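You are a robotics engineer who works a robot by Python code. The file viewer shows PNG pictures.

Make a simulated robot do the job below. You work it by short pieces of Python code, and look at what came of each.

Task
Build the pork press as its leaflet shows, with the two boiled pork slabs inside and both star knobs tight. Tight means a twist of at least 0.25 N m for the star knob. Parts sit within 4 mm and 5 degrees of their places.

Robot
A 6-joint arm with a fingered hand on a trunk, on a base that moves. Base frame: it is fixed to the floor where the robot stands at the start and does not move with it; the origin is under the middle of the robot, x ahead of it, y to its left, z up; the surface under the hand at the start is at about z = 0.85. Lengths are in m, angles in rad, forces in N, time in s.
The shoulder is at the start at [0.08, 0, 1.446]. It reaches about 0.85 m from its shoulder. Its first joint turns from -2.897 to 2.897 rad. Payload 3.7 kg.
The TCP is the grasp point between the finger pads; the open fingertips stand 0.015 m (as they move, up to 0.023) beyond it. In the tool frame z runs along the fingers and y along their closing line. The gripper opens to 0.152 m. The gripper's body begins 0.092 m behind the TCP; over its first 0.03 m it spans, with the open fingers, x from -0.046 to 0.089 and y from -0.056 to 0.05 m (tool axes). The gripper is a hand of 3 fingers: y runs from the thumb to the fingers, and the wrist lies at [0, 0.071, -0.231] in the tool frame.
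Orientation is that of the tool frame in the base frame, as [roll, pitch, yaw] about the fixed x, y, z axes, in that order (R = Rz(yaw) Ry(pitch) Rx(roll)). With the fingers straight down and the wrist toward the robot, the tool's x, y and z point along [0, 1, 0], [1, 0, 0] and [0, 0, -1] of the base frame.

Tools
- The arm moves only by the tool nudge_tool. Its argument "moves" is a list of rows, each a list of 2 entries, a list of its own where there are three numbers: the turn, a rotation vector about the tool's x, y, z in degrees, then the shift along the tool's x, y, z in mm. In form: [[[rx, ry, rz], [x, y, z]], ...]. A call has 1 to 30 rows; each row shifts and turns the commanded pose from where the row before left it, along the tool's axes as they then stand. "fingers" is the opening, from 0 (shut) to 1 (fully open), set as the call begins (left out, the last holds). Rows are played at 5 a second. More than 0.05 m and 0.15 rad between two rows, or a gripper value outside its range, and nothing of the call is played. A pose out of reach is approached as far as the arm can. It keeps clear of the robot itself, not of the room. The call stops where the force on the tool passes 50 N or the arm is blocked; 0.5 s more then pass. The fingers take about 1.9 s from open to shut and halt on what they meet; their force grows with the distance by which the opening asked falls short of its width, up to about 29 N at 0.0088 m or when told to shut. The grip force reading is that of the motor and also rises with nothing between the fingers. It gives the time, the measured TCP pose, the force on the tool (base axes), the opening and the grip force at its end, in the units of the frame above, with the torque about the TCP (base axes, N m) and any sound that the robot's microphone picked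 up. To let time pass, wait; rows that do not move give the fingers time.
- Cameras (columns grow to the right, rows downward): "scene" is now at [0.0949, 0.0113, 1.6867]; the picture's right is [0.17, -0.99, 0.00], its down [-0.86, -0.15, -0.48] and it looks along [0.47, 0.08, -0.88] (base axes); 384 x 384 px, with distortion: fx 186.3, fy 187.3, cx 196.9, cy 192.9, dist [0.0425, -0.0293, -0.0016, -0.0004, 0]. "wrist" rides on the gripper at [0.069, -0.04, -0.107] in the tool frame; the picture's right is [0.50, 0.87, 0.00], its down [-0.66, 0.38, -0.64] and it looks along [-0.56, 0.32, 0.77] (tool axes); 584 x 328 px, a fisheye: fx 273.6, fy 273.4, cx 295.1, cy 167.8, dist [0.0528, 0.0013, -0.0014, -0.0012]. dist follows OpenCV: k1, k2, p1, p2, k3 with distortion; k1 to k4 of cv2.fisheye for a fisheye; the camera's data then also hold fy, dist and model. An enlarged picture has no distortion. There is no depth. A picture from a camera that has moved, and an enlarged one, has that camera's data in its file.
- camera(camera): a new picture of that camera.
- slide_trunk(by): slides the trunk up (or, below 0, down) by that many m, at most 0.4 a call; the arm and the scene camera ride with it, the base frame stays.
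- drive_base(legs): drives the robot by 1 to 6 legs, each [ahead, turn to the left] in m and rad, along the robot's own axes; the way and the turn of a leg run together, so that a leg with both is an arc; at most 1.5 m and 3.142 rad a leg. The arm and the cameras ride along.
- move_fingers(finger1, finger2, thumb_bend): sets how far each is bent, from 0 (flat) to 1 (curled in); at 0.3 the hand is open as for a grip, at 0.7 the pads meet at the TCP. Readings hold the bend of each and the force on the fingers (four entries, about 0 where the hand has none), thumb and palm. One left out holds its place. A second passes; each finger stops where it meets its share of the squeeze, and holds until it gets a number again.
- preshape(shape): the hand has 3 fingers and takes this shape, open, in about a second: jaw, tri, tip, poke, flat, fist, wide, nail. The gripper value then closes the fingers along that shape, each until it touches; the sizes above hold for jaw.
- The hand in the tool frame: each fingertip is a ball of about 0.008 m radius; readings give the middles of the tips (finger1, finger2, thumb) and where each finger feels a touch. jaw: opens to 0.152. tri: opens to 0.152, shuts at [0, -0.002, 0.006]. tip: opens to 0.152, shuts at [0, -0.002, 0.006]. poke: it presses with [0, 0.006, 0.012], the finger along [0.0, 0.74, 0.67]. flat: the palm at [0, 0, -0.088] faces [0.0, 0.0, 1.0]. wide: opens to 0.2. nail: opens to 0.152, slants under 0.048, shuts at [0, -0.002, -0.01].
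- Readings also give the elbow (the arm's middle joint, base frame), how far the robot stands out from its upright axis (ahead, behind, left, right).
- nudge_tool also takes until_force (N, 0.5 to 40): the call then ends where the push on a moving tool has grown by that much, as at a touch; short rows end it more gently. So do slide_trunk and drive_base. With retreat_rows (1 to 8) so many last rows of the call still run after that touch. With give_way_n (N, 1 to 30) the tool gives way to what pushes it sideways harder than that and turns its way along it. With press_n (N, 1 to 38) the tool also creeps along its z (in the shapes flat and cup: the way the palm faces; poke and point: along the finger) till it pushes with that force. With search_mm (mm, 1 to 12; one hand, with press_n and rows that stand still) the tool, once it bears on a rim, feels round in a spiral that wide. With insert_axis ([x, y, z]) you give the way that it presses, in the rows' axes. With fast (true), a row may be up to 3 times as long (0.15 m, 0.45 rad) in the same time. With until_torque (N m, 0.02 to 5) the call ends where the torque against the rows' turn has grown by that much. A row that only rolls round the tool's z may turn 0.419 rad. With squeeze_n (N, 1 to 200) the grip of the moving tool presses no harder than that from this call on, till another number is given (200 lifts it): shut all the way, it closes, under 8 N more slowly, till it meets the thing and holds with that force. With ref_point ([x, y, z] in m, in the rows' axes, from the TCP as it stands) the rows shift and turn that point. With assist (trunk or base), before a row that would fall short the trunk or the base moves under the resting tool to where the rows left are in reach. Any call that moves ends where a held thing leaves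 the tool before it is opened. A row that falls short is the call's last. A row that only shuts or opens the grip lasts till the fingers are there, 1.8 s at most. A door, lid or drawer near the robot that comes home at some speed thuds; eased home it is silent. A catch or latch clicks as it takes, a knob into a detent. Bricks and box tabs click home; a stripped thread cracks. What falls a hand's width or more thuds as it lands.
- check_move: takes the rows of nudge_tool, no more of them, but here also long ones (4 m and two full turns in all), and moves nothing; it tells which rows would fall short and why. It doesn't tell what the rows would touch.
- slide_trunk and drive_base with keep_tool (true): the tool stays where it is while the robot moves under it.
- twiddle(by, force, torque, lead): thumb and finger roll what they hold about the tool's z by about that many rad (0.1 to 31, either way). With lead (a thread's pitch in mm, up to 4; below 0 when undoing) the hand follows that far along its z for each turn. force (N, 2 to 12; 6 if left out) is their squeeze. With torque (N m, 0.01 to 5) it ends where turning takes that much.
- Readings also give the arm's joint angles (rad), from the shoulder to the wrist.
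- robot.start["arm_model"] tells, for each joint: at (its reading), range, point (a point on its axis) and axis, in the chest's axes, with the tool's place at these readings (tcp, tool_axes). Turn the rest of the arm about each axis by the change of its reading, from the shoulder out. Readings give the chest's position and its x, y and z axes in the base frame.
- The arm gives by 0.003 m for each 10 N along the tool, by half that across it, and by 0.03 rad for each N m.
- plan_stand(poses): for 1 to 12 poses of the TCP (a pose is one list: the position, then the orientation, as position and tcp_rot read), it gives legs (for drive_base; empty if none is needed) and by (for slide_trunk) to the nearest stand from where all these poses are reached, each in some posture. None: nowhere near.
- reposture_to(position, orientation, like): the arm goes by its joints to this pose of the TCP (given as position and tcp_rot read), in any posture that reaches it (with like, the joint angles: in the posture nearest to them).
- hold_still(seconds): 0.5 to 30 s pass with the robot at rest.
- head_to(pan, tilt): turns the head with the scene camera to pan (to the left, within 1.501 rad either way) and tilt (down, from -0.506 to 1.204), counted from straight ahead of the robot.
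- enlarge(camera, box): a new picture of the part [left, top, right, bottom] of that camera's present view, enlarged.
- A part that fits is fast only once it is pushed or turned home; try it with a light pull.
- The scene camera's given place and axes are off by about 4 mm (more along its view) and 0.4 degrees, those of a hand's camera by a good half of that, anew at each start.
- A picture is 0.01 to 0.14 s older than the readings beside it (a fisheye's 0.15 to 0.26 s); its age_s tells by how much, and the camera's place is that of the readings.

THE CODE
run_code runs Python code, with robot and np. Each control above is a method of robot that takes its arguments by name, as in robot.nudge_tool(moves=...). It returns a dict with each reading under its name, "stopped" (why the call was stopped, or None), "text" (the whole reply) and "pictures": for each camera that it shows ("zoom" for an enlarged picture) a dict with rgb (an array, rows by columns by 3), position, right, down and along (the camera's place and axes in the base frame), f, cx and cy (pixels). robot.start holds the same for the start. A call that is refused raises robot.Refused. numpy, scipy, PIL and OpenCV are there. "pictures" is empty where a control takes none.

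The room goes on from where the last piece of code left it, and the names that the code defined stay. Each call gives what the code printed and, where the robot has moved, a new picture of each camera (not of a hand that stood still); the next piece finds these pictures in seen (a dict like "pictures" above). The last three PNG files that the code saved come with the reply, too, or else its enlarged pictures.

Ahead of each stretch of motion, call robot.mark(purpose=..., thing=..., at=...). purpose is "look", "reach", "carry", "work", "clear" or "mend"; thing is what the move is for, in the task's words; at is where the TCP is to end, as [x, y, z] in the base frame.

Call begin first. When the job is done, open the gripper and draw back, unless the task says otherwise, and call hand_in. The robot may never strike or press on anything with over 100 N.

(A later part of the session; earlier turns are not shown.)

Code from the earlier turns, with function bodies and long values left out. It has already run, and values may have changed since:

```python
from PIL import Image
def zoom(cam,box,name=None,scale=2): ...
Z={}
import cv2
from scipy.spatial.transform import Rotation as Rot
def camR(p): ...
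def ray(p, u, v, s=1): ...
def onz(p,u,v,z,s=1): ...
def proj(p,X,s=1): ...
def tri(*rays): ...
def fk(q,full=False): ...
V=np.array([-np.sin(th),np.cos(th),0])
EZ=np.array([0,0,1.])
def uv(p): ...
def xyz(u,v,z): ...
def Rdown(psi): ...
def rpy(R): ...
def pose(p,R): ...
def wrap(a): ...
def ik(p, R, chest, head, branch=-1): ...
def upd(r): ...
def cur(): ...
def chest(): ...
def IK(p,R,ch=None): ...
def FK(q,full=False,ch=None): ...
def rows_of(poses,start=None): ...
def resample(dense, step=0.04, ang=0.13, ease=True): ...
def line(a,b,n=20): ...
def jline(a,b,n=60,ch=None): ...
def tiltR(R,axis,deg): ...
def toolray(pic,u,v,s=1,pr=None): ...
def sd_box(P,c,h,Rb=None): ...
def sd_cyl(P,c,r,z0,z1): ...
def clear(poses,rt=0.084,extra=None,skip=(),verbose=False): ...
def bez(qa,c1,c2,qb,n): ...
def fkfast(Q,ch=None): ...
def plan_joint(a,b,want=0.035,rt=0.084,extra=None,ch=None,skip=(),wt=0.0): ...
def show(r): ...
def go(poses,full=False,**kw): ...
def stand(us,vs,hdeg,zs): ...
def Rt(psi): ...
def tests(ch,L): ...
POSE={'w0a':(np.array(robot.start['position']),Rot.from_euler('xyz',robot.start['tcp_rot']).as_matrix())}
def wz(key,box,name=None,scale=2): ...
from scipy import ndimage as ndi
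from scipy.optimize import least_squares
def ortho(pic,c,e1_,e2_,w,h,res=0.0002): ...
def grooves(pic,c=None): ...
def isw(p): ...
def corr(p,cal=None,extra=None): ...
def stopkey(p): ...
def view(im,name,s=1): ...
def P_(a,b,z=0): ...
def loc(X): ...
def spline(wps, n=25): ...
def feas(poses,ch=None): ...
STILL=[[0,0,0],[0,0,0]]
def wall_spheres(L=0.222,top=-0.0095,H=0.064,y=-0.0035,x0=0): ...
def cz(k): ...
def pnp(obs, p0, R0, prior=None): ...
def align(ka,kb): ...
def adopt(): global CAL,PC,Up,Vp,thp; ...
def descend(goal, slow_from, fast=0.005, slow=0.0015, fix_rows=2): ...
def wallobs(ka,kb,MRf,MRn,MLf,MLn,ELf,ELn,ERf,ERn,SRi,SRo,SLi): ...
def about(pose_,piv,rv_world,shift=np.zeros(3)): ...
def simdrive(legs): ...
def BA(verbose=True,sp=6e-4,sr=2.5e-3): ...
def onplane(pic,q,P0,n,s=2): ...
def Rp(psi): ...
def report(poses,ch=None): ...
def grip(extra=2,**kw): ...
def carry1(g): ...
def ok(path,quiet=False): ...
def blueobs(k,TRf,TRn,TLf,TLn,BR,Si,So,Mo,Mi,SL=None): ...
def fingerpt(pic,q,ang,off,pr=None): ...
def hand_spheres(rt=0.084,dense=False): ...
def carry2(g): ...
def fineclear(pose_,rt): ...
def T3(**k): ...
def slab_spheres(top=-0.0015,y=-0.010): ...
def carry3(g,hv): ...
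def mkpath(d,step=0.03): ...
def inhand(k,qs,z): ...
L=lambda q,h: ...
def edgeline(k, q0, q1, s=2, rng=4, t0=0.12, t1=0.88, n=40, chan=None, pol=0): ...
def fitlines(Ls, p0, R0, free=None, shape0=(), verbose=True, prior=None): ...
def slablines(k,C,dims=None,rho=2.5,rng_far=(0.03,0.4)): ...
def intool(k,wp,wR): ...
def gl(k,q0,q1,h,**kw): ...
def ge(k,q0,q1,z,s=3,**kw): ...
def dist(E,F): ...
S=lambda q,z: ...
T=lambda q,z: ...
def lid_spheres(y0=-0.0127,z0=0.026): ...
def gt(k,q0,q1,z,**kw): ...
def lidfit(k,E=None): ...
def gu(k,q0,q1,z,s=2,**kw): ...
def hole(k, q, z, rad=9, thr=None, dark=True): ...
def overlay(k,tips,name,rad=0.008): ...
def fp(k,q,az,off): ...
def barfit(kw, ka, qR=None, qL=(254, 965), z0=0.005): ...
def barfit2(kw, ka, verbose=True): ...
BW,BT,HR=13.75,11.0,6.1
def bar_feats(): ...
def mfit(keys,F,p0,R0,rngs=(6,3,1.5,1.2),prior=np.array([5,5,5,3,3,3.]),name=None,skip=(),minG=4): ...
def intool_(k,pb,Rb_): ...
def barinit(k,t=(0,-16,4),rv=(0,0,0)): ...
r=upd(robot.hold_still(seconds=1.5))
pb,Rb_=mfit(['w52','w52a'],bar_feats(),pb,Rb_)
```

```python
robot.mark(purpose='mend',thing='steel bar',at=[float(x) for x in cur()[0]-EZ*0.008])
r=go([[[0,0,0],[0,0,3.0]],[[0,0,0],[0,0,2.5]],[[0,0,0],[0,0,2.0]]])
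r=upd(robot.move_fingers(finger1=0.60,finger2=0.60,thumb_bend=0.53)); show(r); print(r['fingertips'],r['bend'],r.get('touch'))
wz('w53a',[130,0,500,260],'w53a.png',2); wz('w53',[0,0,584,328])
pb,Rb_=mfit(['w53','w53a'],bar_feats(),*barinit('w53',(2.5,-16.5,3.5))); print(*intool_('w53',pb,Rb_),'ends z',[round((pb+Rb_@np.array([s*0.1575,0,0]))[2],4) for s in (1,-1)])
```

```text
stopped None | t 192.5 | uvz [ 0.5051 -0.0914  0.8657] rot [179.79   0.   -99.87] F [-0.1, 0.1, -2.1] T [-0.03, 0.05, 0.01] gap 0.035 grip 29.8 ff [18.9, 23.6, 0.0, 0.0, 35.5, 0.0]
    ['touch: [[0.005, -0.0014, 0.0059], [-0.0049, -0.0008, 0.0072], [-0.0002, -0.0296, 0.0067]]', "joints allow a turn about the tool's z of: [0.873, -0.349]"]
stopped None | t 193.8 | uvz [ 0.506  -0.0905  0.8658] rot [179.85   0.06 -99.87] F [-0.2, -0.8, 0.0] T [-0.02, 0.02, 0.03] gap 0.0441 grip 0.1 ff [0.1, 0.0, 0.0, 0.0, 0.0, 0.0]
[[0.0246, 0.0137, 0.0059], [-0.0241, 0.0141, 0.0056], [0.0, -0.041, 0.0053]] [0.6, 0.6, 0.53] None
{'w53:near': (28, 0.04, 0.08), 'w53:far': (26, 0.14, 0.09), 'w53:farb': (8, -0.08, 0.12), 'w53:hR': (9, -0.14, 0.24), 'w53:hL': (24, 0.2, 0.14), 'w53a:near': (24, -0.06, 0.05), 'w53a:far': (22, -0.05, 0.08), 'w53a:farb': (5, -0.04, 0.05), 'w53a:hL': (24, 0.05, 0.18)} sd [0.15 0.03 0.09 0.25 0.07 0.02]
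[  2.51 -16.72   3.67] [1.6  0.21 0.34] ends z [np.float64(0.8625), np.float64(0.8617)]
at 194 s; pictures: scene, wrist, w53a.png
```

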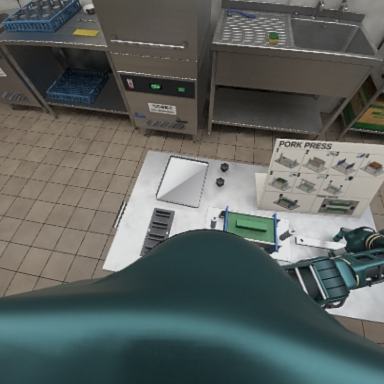

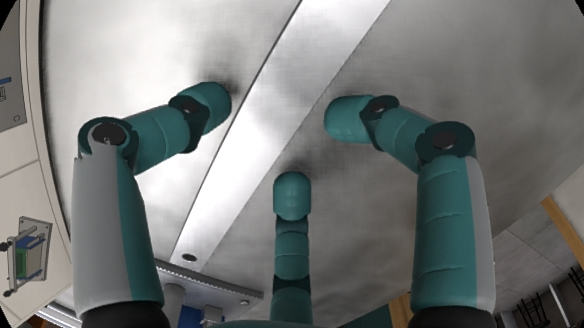

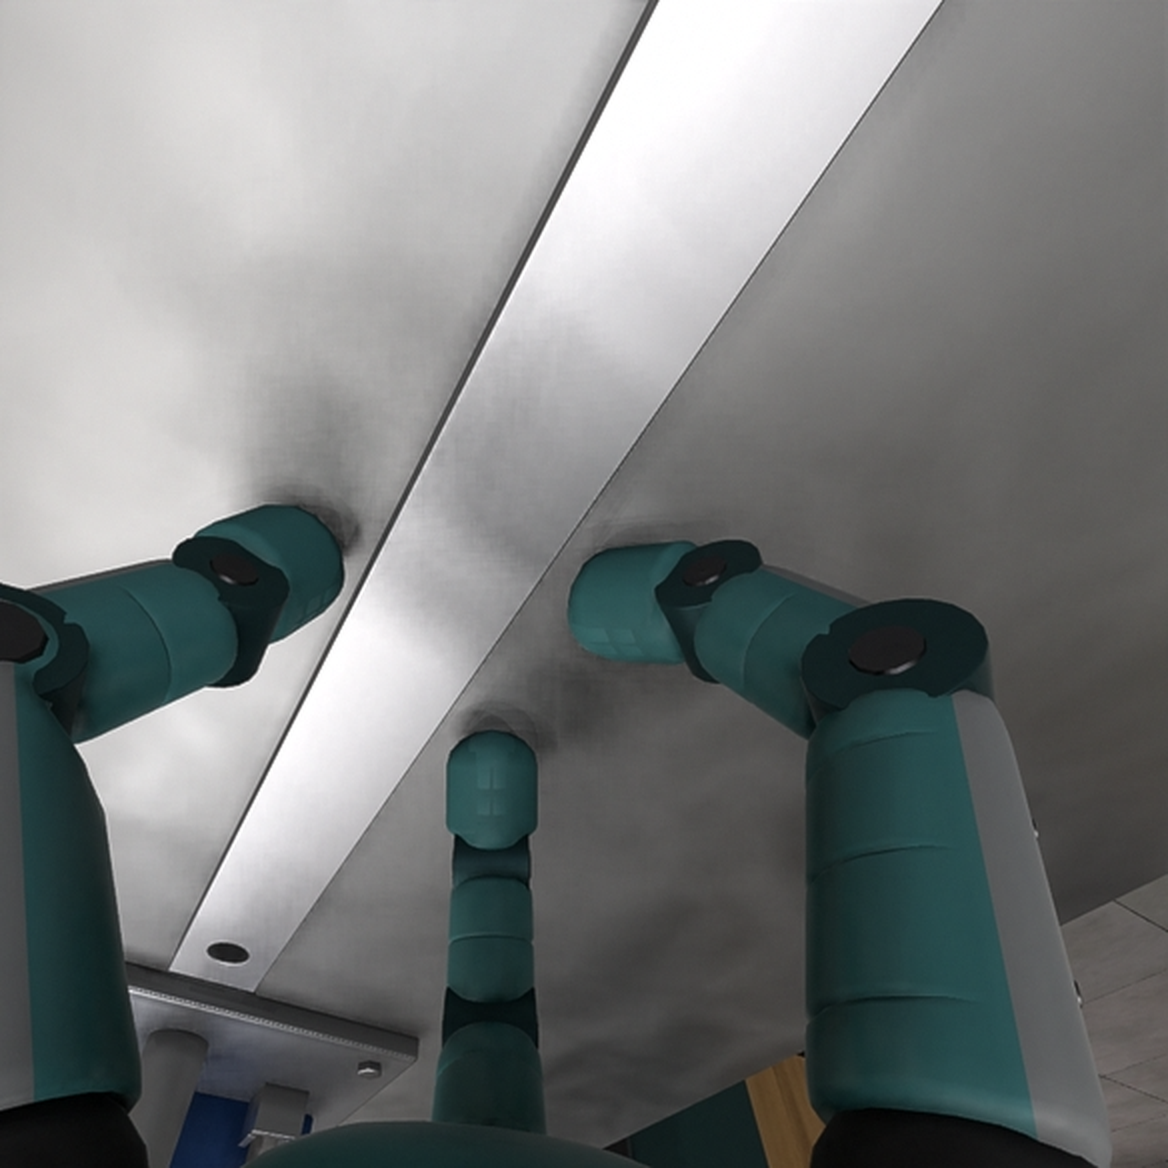

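```python
r=go([[[0,0,0.3],[1.5,-3.5,0]],[[0,0,0],[1.0,-3.0,0.5]],[[0,0,0],[0,0,1.0]],STILL,STILL]); print(r['fingertips'])
r=upd(robot.move_fingers(thumb_bend=0.7)); show(r); print(r['fingertips'],r['bend'],r.get('touch'))
r=go([STILL]*3); print(r['fingertips'],r['bend'])
wz('w54a',[130,0,500,260],'w54a.png',2); wz('w54',[0,0,584,328])
pb,Rb_=mfit(['w54','w54a'],bar_feats(),*barinit('w54',(0,-8.5,3))); print(*intool_('w54',pb,Rb_),'ends z',[round((pb+Rb_@np.array([s*0.1575,0,0]))[2],4) for s in (1,-1)])
```

```text
stopped None | t 195.0 | uvz [ 0.5117 -0.0936  0.865 ] rot [ 179.91    0.   -100.27] F [0.1, -0.8, 0.7] T [0.04, 0.02, 0.01] gap 0.0438 grip 0.7 ff [0.0, 1.5, 0.1, 0.0, 0.2, 0.0]
    ['mean force: [-0.44, -0.44, 1.16]', 'touch: [-, [-0.0227, 0.0126, 0.0153], -]', "joints allow a turn about the tool's z of: [0.873, -0.175]"]
[[0.0246, 0.0137, 0.0059], [-0.0241, 0.0141, 0.0056], [0.0, -0.041, 0.0053]]
stopped None | t 196.3 | uvz [ 0.5158 -0.0937  0.8728] rot [-179.11   -0.34 -100.27] F [4.6, -0.4, 11.4] T [-0.08, -0.35, -0.03] gap 0.0317 grip 12.2 ff [3.6, 3.5, 0.0, 0.0, 16.9, 0.1]
[[0.0242, 0.0134, 0.0077], [-0.0241, 0.014, 0.0051], [0.0003, -0.0254, 0.0129]] [0.59, 0.6, 0.68] [[0.024, 0.0071, 0.0104], [-0.0247, 0.0081, 0.0102], [-0.0016, -0.024, 0.0186]]
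stopped None | t 197.0 | uvz [ 0.5155 -0.0938  0.8729] rot [-179.16   -0.23 -100.27] F [4.8, -0.1, 12.1] T [-0.03, -0.31, -0.01] gap 0.0307 grip 12.9 ff [2.7, 5.8, 0.1, 0.0, 17.1, 0.1]
    ['mean force: [4.85, -0.15, 12.08]', 'touch: [[0.0237, 0.0074, 0.0103], [-0.023, 0.0081, 0.0108], [-0.001, -0.0235, 0.017]]', "joints allow a turn about the tool's z of: [0.873, -0.175]"]
[[0.0225, 0.0134, 0.0065], [-0.0228, 0.0135, 0.0056], [0.0003, -0.0254, 0.0129]] [0.6, 0.61, 0.68]
{'w54:near': (25, 0.02, 0.07), 'w54:far': (25, -0.05, 0.21), 'w54:farb': (6, 0.69, 0.37), 'w54:hR': (3, 0.23, 0.16), 'w54:hL': (4, -0.27, 0.63), 'w54a:near': (21, 0.04, 0.05), 'w54a:far': (21, 0.04, 0.12), 'w54a:farb': (1, -0.58, 0.0), 'w54a:hL': (7, 0.26, 0.45)} sd [0.3  0.05 0.19 0.31 0.12 0.05]
[-1.75 -8.56  2.23] [12.73 -0.28  0.05] ends z [np.float64(0.8706), np.float64(0.8709)]
at 197 s; pictures: scene, wrist, w54a.png
```

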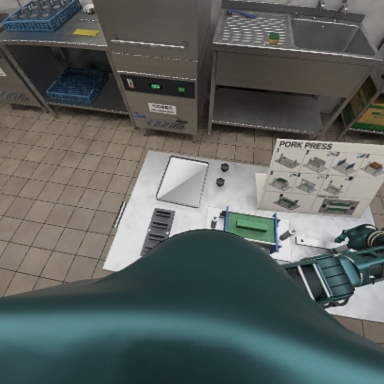

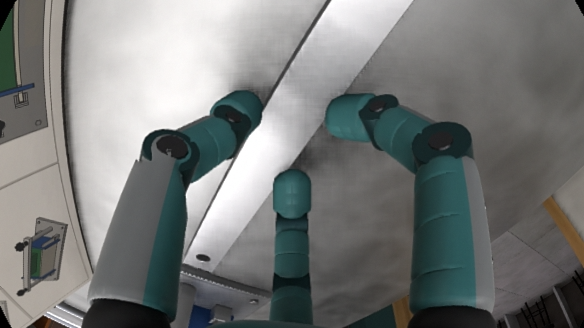

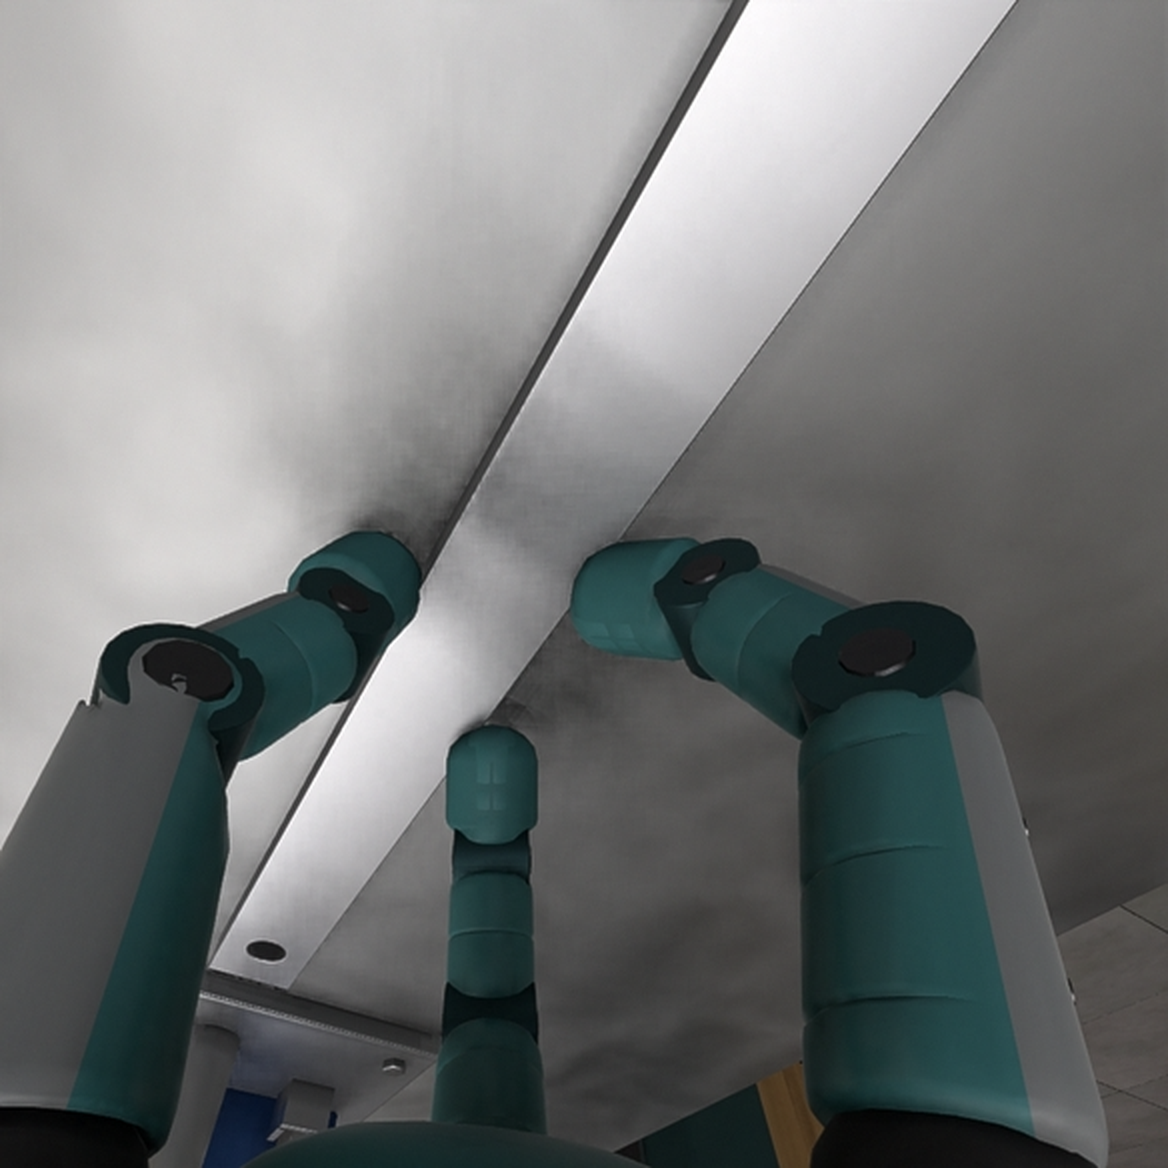

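```python
r=go([[[0,0,0],[0,0,-0.6]],[[0,0,0],[0,0,-0.6]]]+[STILL]*4,fingers=0.32); print(r['fingertips'],r['bend'],r['shape'])
wz('w55a',[130,0,500,260],'w55a.png',2); wz('w55',[0,0,584,328])
pb,Rb_=mfit(['w55','w55a'],bar_feats(),*barinit('w55',(0,-8.5,4))); print(*intool_('w55',pb,Rb_),'ends z',[round((pb+Rb_@np.array([s*0.1575,0,0]))[2],4) for s in (1,-1)])
```

```text
stopped None | t 201.9 | uvz [ 0.5115 -0.094   0.8659] rot [ 179.79   -0.17 -100.27] F [-0.7, 0.5, 2.2] T [-0.03, 0.07, 0.03] gap 0.0485 grip 0.1 ff [1.6, 1.1, 0.0, 0.1, 0.0, 0.0]
    ['mean force: [-0.18, 0.08, 1.66]', 'touch: [[0.0285, 0.0169, 0.0157], [-0.0291, 0.015, 0.0155], -]', "joints allow a turn about the tool's z of: [0.873, -0.175]"]
[[0.0284, 0.0174, 0.0072], [-0.0288, 0.0159, 0.0063], [-0.0004, -0.0346, 0.0069]] [0.57, 0.57, 0.57] tip
{'w55:near': (28, 0.05, 0.08), 'w55:far': (27, 0.06, 0.07), 'w55:farb': (8, 0.01, 0.05), 'w55:hR': (15, -0.2, 0.21), 'w55:hL': (24, 0.18, 0.09), 'w55a:near': (24, -0.08, 0.1), 'w55a:far': (22, -0.1, 0.1), 'w55a:farb': (6, -0.11, 0.03), 'w55a:hL': (24, 0.0, 0.17)} sd [0.15 0.03 0.09 0.24 0.07 0.02]
[-0.24 -9.23  4.22] [ 1.25  0.06 -0.33] ends z [np.float64(0.8623), np.float64(0.861)]
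at 202 s; pictures: scene, wrist, w55a.png
```

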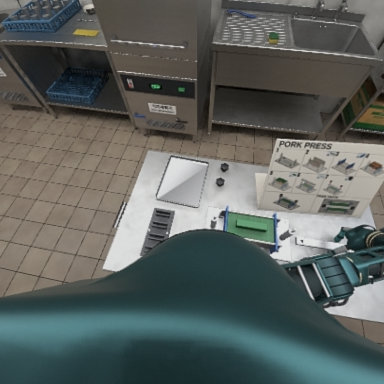

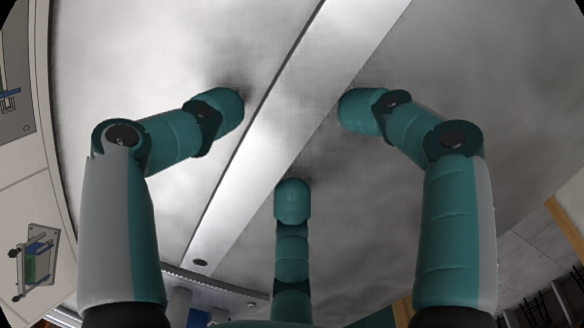

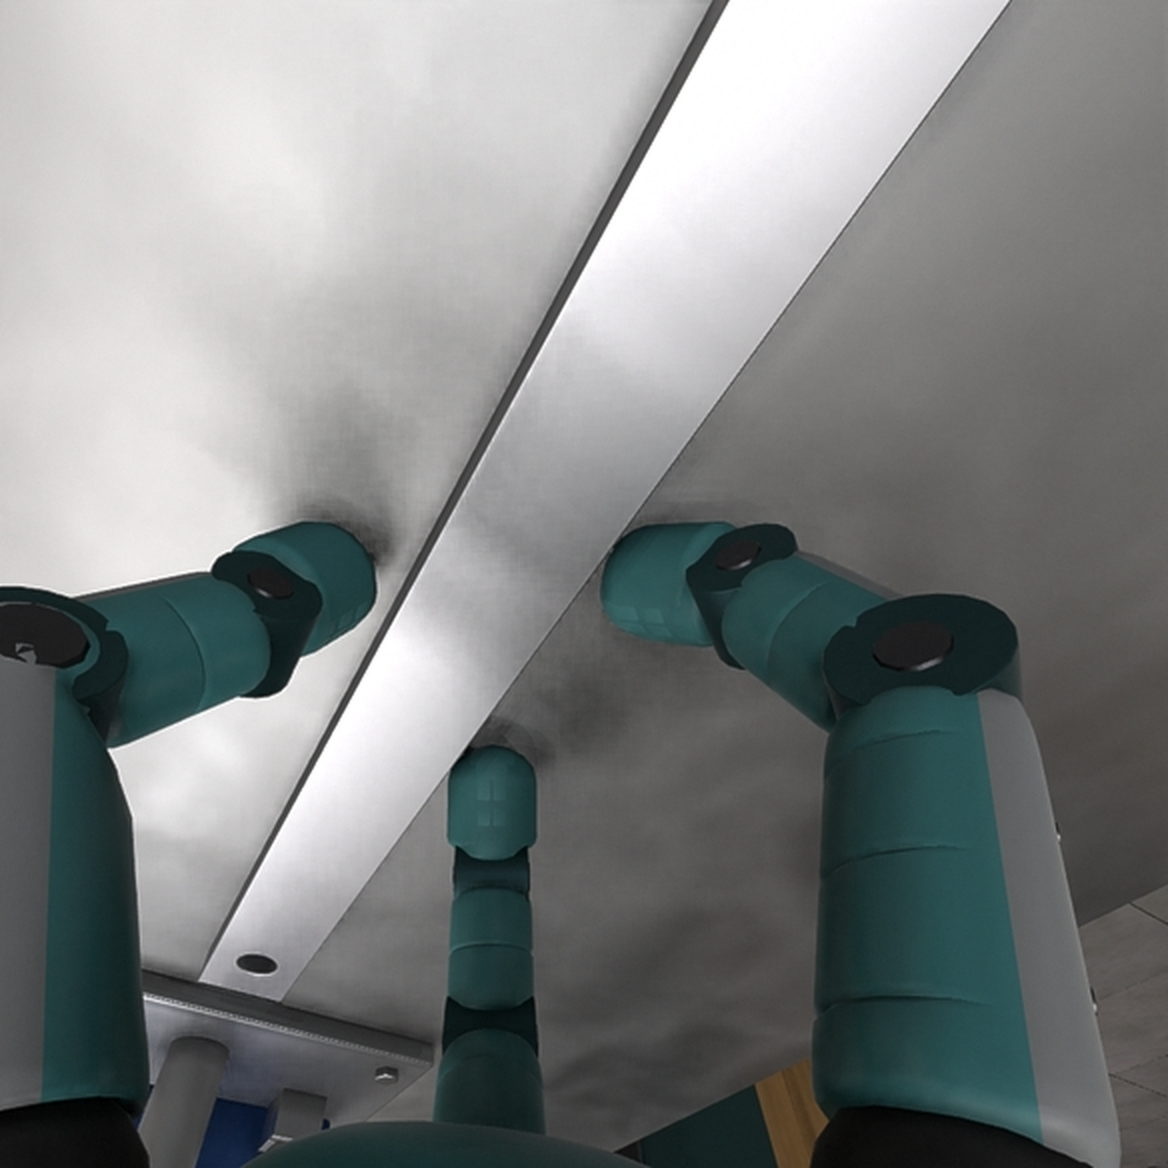

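```python
r=go([[[0,0,0],[0,0,-0.5]],STILL],fingers=0.0,squeeze_n=12); print(r['fingertips'],r['bend'])
r=go([STILL]*4); print(r['fingertips'],r['bend'])
wz('w56a',[130,0,500,260],'w56a.png',2); wz('w56',[0,0,584,328])
pb,Rb_=mfit(['w56','w56a'],bar_feats(),*barinit('w56',(0,-11,4))); print(*intool_('w56',pb,Rb_),'ends z',[round((pb+Rb_@np.array([s*0.1575,0,0]))[2],4) for s in (1,-1)])
```

```text
stopped None | t 203.0 | uvz [ 0.5105 -0.092   0.8666] rot [ 179.79    0.06 -100.21] F [-1.3, 2.8, 2.8] T [0.11, 0.06, 0.05] gap 0.0374 grip 0.1 ff [0.1, 5.5, 0.0, 0.0, 1.2, 0.0]
    ['touch: [-, [-0.0204, 0.0088, 0.0122], [-0.0001, -0.0229, 0.0057]]', "joints allow a turn about the tool's z of: [0.873, -0.175]"]
[[0.0231, 0.0124, 0.006], [-0.0209, 0.0124, 0.0069], [0.0014, -0.0296, 0.0056]] [0.6, 0.62, 0.59]
stopped None | t 204.3 | uvz [ 0.5109 -0.0918  0.8665] rot [ 179.79    0.17 -100.21] F [-0.9, 1.3, 1.2] T [0.01, -0.03, 0.0] gap 0.033 grip 11.8 ff [2.7, 9.8, 0.1, 0.0, 10.7, 0.0]
    ['mean force: [-1.1, 1.96, 4.36]', 'touch: [[0.0173, 0.0033, 0.0038], [-0.0152, 0.0028, 0.0081], [-0.0001, -0.025, 0.0066]]', "joints allow a turn about the tool's z of: [0.873, -0.175]"]
[[0.0169, 0.0107, 0.0036], [-0.0153, 0.0094, 0.0069], [-0.0001, -0.0308, 0.0073]] [0.65, 0.65, 0.59]
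{'w56:near': (28, 0.06, 0.09), 'w56:far': (27, 0.07, 0.09), 'w56:farb': (8, 0.01, 0.07), 'w56:hR': (11, -0.1, 0.22), 'w56:hL': (24, 0.21, 0.1), 'w56a:near': (24, -0.07, 0.12), 'w56a:far': (22, -0.09, 0.1), 'w56a:farb': (6, -0.1, 0.02), 'w56a:hL': (24, 0.0, 0.18)} sd [0.15 0.03 0.09 0.23 0.07 0.02]
[  2.31 -13.07   5.72] [1.39 0.46 0.15] ends z [np.float64(0.8615), np.float64(0.8599)]
at 204 s; pictures: scene, wrist, w56a.png
```

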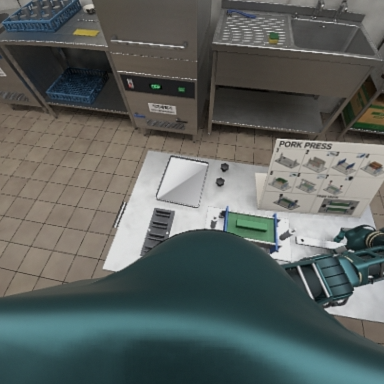

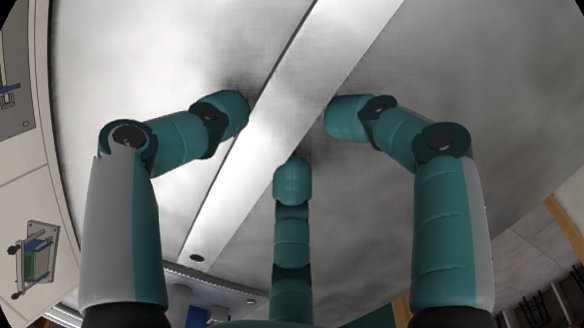

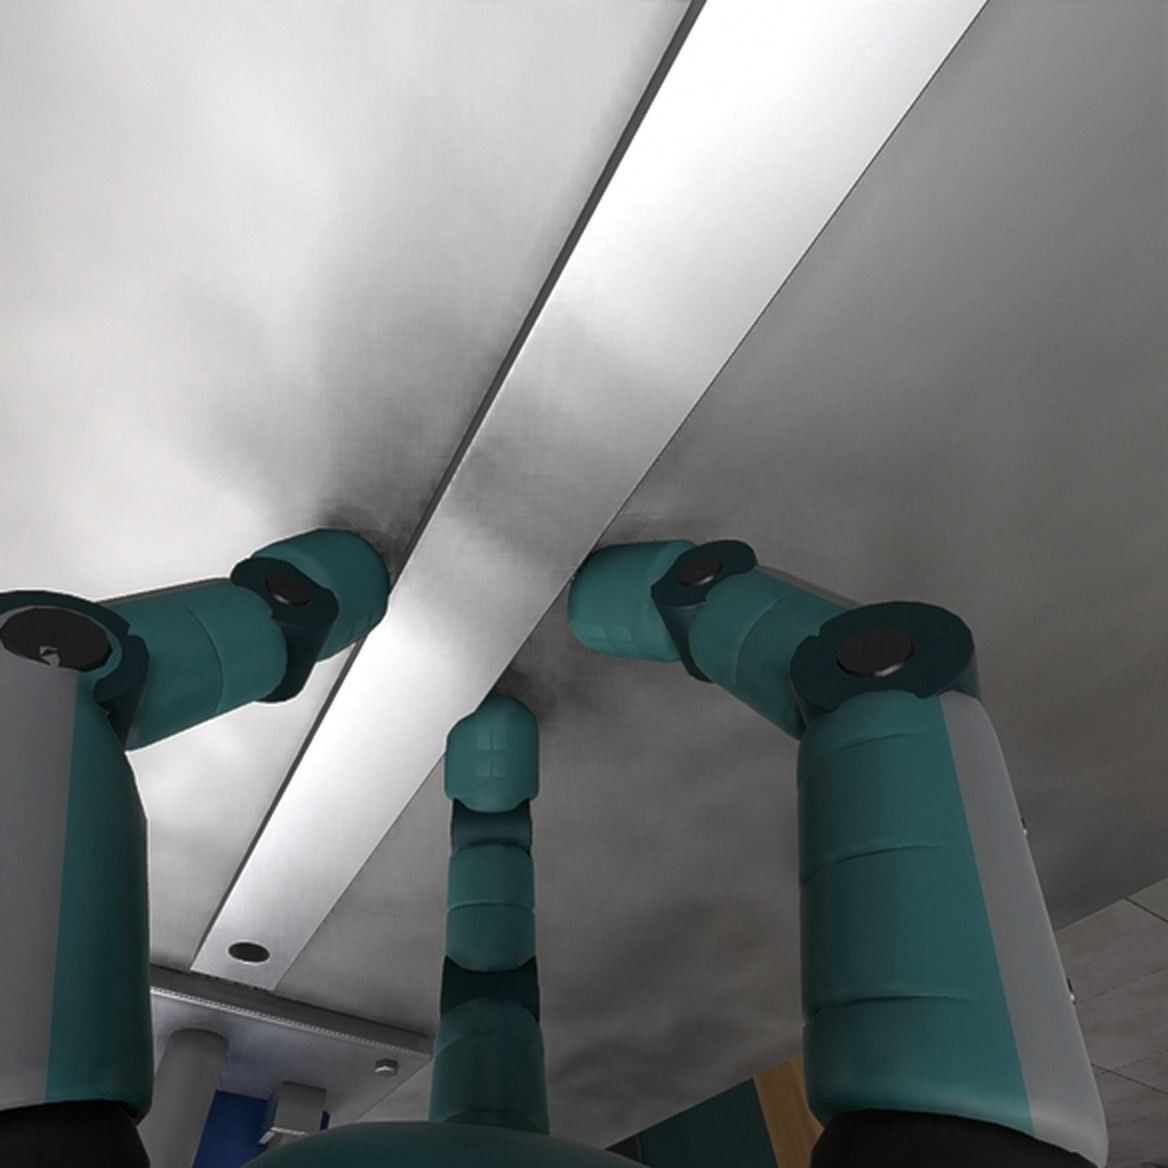

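```python
r=go([STILL]*4); print(r['fingertips'],r['bend'])
wz('w57a',[130,0,500,260],'w57a.png',2); wz('w57',[0,0,584,328])
pb,Rb_=mfit(['w57','w57a'],bar_feats(),*barinit('w57',(2,-13,4.5))); print(*intool_('w57',pb,Rb_),'ends z',[round((pb+Rb_@np.array([s*0.1575,0,0]))[2],4) for s in (1,-1)])
```

```text
stopped None | t 205.6 | uvz [ 0.5116 -0.0926  0.8657] rot [ 179.97   -0.11 -100.15] F [-1.0, 1.6, 1.3] T [-0.04, -0.06, 0.01] gap 0.0328 grip 11.7 ff [4.9, 11.6, 0.0, 0.0, 15.8, 0.0]
    ['mean force: [-0.71, 1.24, 2.14]', 'touch: [[0.014, 0.0021, 0.0041], [-0.0128, 0.0019, 0.0063], [0.0, -0.0256, 0.0068]]', "joints allow a turn about the tool's z of: [0.873, -0.175]"]
[[0.0143, 0.0075, 0.0024], [-0.0137, 0.0085, 0.0061], [-0.0001, -0.0308, 0.0073]] [0.67, 0.66, 0.59]
{'w57:near': (28, 0.04, 0.07), 'w57:far': (27, 0.06, 0.1), 'w57:farb': (8, 0.02, 0.08), 'w57:hR': (11, -0.09, 0.2), 'w57:hL': (24, 0.2, 0.08), 'w57a:near': (24, -0.05, 0.07), 'w57a:far': (22, -0.06, 0.11), 'w57a:farb': (6, -0.09, 0.04), 'w57a:hL': (24, 0.01, 0.17)} sd [0.15 0.03 0.09 0.23 0.07 0.02]
[  3.34 -13.01   3.93] [1.32 0.19 0.3 ] ends z [np.float64(0.8626), np.float64(0.8609)]
at 206 s; pictures: scene, wrist, w57a.png
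```

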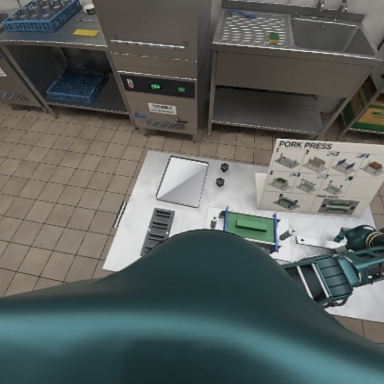

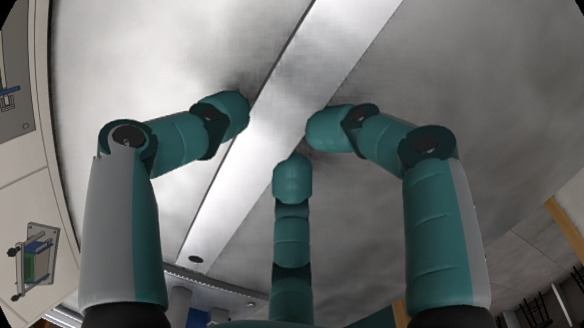

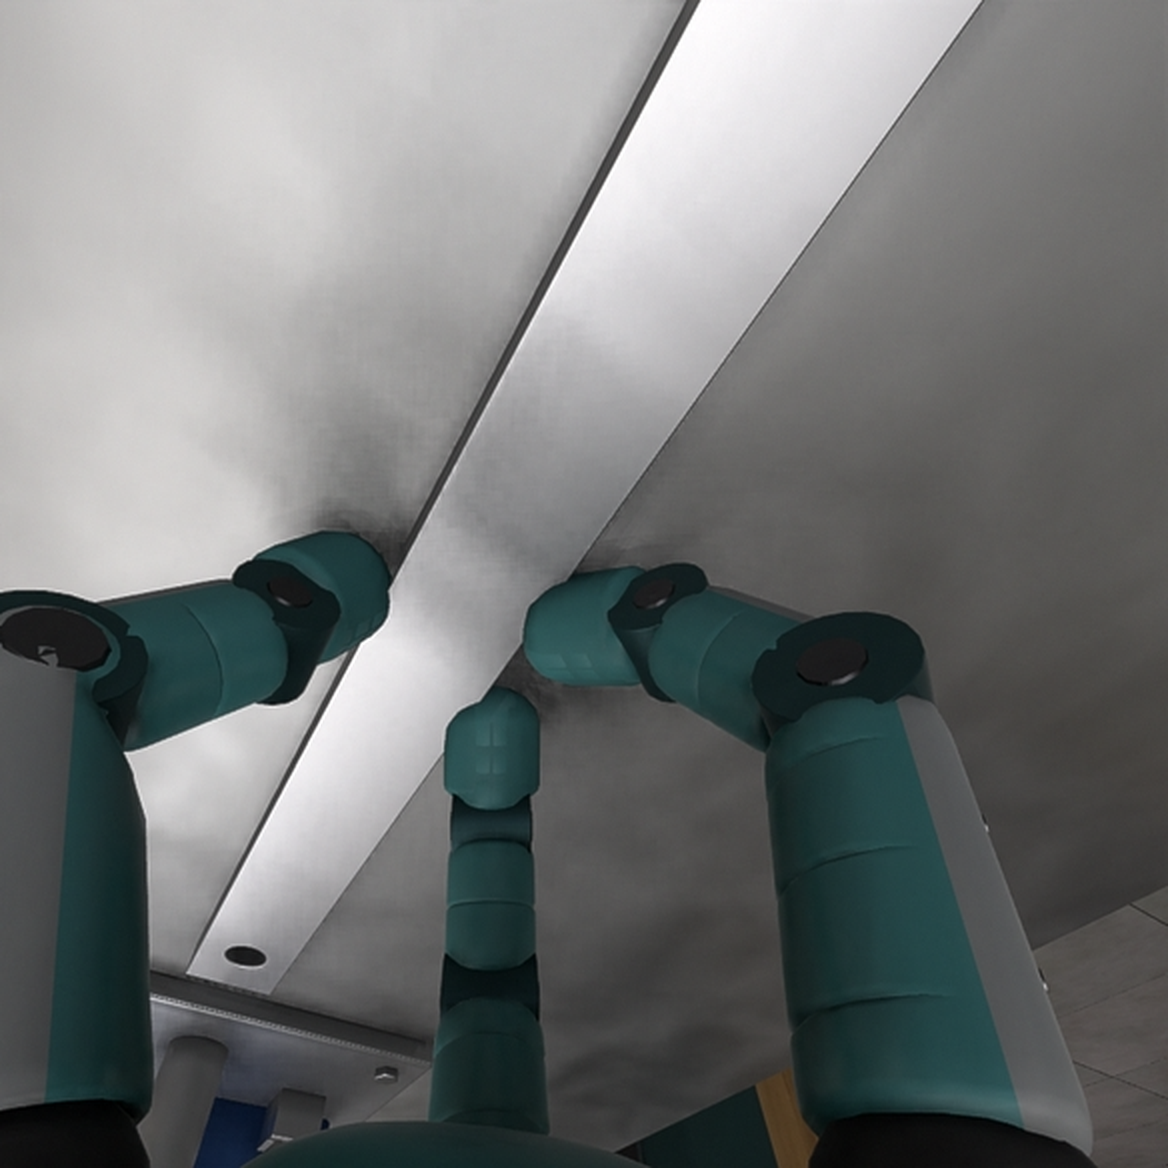

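```python
robot.mark(purpose='carry',thing='steel bar',at=[float(x) for x in P_(-0.013,0,0.10)])
r=go([[[0,0,0],[0,0,-2.0]],[[0,0,0],[0,0,-4.0]],[[0,0,0],[0,0,-5.0]],[[0,0,0],[0,0,-4.0]]]+[STILL]*4); print(r['fingertips'],r['bend'])
wz('w58a',[130,0,500,260],'w58a.png',2); wz('w58',[0,0,584,328])
pb,Rb_=mfit(['w58','w58a'],bar_feats(),*barinit('w58',(3,-13,5),(0,-1,0)),rngs=(9,5,3,1.5,1.2)); print(*intool_('w58',pb,Rb_),'ends z',[round((pb+Rb_@np.array([s*0.1575,0,0]))[2],4) for s in (1,-1)])
```

```text
stopped None | t 207.7 | uvz [ 0.5122 -0.0939  0.882 ] rot [ 179.79    0.06 -100.27] F [0.3, -0.2, -3.1] T [0.03, 0.04, 0.03] gap 0.0338 grip 12.0 ff [2.1, 12.2, 0.0, 0.0, 14.4, 0.0]
    ['mean force: [-0.17, 0.0, -2.54]', 'touch: [[0.0138, 0.0018, 0.0059], [-0.0127, 0.0021, 0.006], [-0.0006, -0.0261, 0.0061]]', "joints allow a turn about the tool's z of: [0.873, -0.349]"]
[[0.0143, 0.0075, 0.0024], [-0.0137, 0.0085, 0.0061], [0.0002, -0.0311, 0.0061]] [0.67, 0.66, 0.58]
{'w58:near': (28, -0.05, 0.12), 'w58:far': (27, -0.02, 0.08), 'w58:farb': (8, -0.03, 0.06), 'w58:hR': (19, -0.2, 0.16), 'w58:hL': (24, 0.19, 0.08), 'w58a:near': (24, -0.1, 0.13), 'w58a:far': (22, -0.11, 0.14), 'w58a:farb': (6, -0.15, 0.03), 'w58a:hL': (24, -0.04, 0.16)} sd [0.18 0.03 0.09 0.25 0.08 0.02]
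[  2.57 -13.19   5.81] [ 1.91 -4.54  0.51] ends z [np.float64(0.8635), np.float64(0.8888)]
at 208 s; pictures: scene, wrist, w58a.png
```

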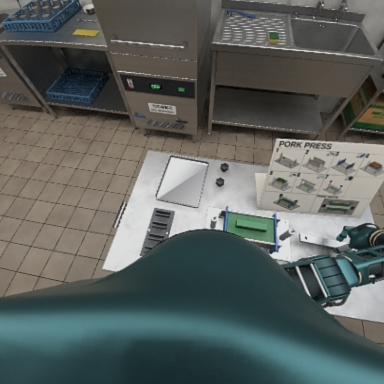

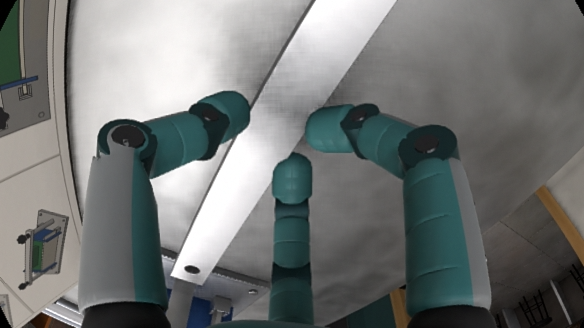

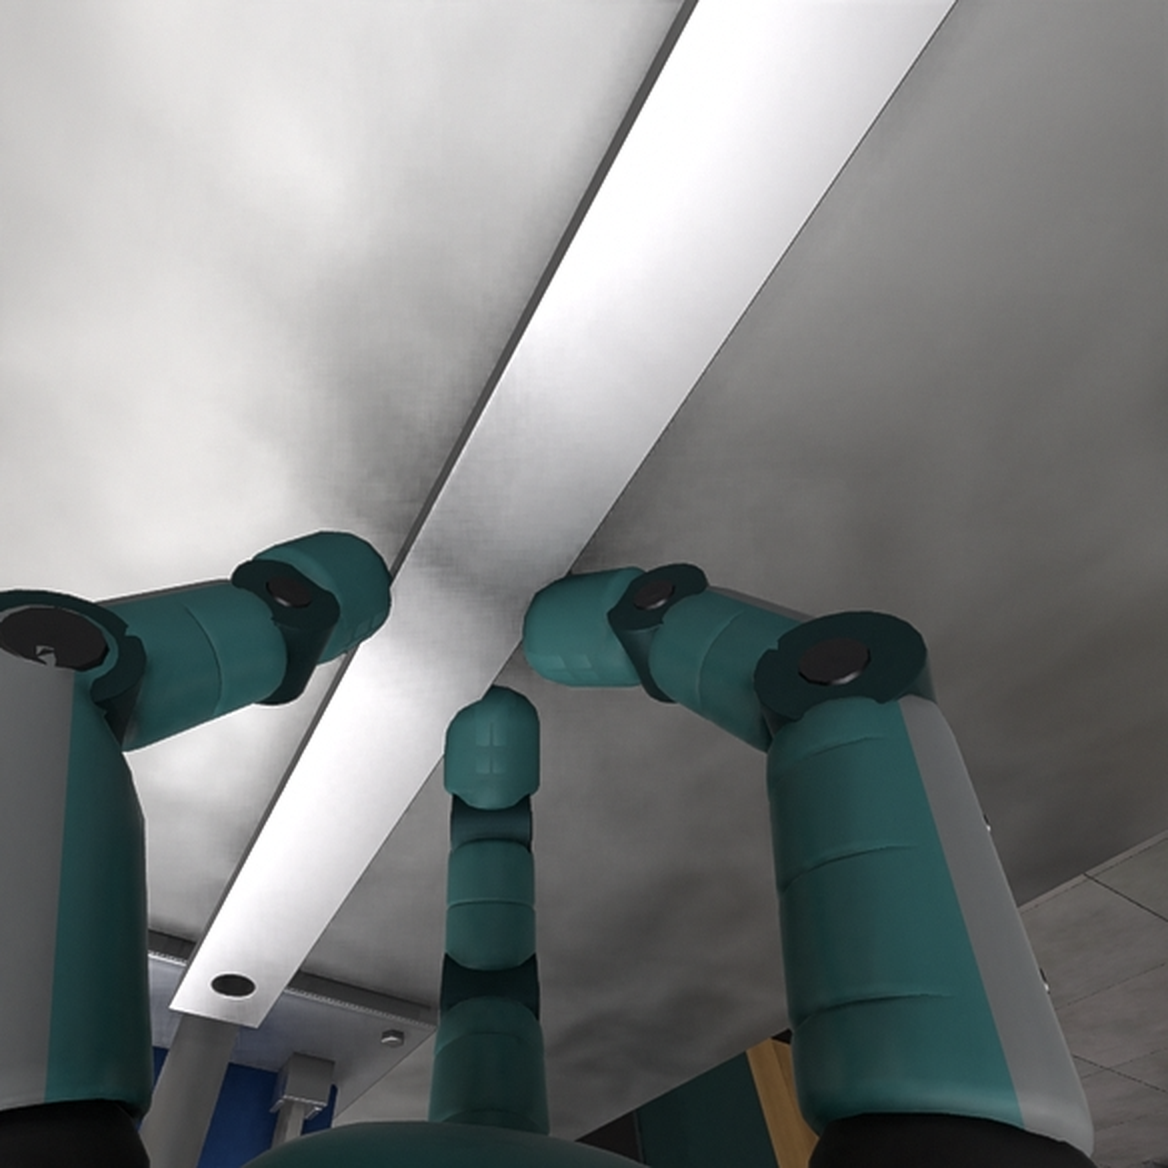

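```python
w=cz('w57a'); p,R=cur()
print('plate edge',[uv(onz(w,*q,0.8605,2)).round(4) for q in [(152,984),(428,1057)]],'post base',uv(onz(w,197,1037,0.8605,2)))
s=cz('s46'); print([loc(onz(s,*q,0.861,3)).round(1) for q in [(965,509),(993,992)]], uv(P_(0,-0.1375)))
print('bar ends',uv(pb+Rb_@np.array([-0.1575,0,0.0115])),uv(pb+Rb_@np.array([0.1575,0,0.0115])))
wz('w58l',[140,200,280,320],'a.png',2)
None
```

```text
plate edge [array([0.5458, 0.0754, 0.8605]), array([0.4421, 0.0789, 0.8605])] post base [0.5234 0.1068 0.8605]
[array([  83., -168.,   -0.]), array([ -84.4, -167.3,   -0. ])] [0.5187 0.1166 0.861 ]
bar ends [0.5261 0.0615 0.8773] [ 0.5254 -0.2524  0.852 ]
at 208 s; pictures: a.png
```

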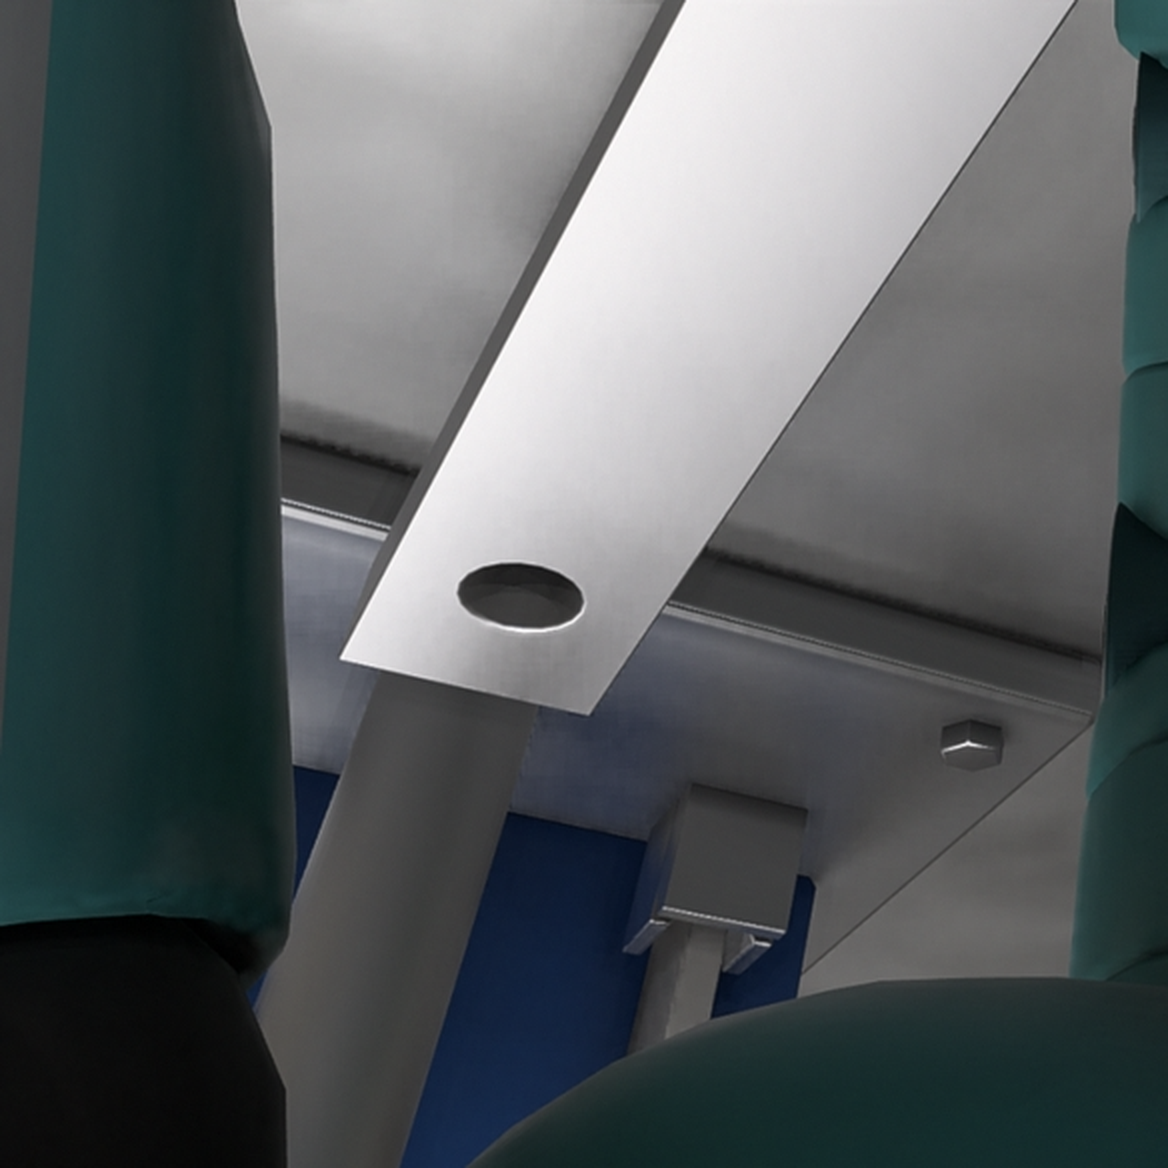

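```python
a=cur()
robot.mark(purpose='mend',thing='steel bar',at=[float(x) for x in a[0]+0.036*V-EZ*0.009])
Rn=a[1]@Rot.from_rotvec(np.radians([0,-1.9,0])).as_matrix()
def mixR(t): return a[1]@Rot.from_rotvec(np.radians([0,-1.9*t,0])).as_matrix()
path=[(a[0]+V*dv/1000-EZ*dz/1000,mixR(t)) for dv,dz,t in [(4,0.5,0.15),(12,1,0.3),(21,2,0.5),(30,3,0.7),(35,4.5,0.9),(36,6.5,1),(36,8.5,1),(36,9.5,1)]]
if ok(path):
    r=go(rows_of(path)+[STILL])
    r=go([STILL]*4,fingers=0.32); print(r['fingertips'],r['bend'])
    wz('w59a',[130,0,500,260],'w59a.png',2); wz('w59',[0,0,584,328])
    pb,Rb_=mfit(['w59','w59a'],bar_feats(),*barinit('w59',(3,-13,5),(0,0,0)),rngs=(9,5,3,1.5,1.2)); print(*intool_('w59',pb,Rb_),'ends z',[round((pb+Rb_@np.array([s*0.1575,0,0]))[2],4) for s in (1,-1)])
```

```text
every row is in reach
stopped None | t 210.0 | uvz [ 0.5125 -0.0576  0.8714] rot [ 179.85    1.95 -100.21] F [-0.3, -0.2, -2.3] T [-0.15, 0.0, 0.0] gap 0.0343 grip 12.1 ff [3.3, 12.4, 0.0, 0.0, 15.5, 0.1]
    ['touch: [[0.0144, 0.0023, 0.0035], [-0.0129, 0.0025, 0.0062], [-0.0002, -0.026, 0.006]]', "joints allow a turn about the tool's z of: [0.873, -0.698]"]
stopped None | t 211.9 | uvz [ 0.5106 -0.0592  0.8717] rot [ 179.85    2.12 -100.27] F [1.4, -0.7, 0.5] T [-0.01, -0.01, -0.02] gap 0.0495 grip 0.1 ff [0.0, 0.0, 0.0, 0.0, 0.8, 0.0]
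    ['mean force: [0.02, -0.1, -0.27]', 'touch: [-, -, [-0.0002, -0.0261, 0.0061]]', "joints allow a turn about the tool's z of: [0.873, -0.698]"]
[[0.0273, 0.0156, 0.0055], [-0.0288, 0.0176, 0.0057], [-0.0003, -0.0325, 0.0055]] [0.58, 0.57, 0.57]
{'w59:near': (28, -0.05, 0.12), 'w59:far': (27, 0.01, 0.08), 'w59:farb': (8, -0.02, 0.07), 'w59:hR': (11, -0.1, 0.23), 'w59:hL': (24, 0.19, 0.14), 'w59a:near': (24, -0.11, 0.14), 'w59a:far': (22, -0.09, 0.09), 'w59a:farb': (6, -0.16, 0.04), 'w59a:hL': (24, 0.05, 0.19)} sd [0.15 0.03 0.09 0.24 0.07 0.02]
[  3.47 -14.07   3.87] [1.33 0.36 0.5 ] ends z [np.float64(0.8628), np.float64(0.8725)]
at 212 s; pictures: scene, wrist, w59a.png
```

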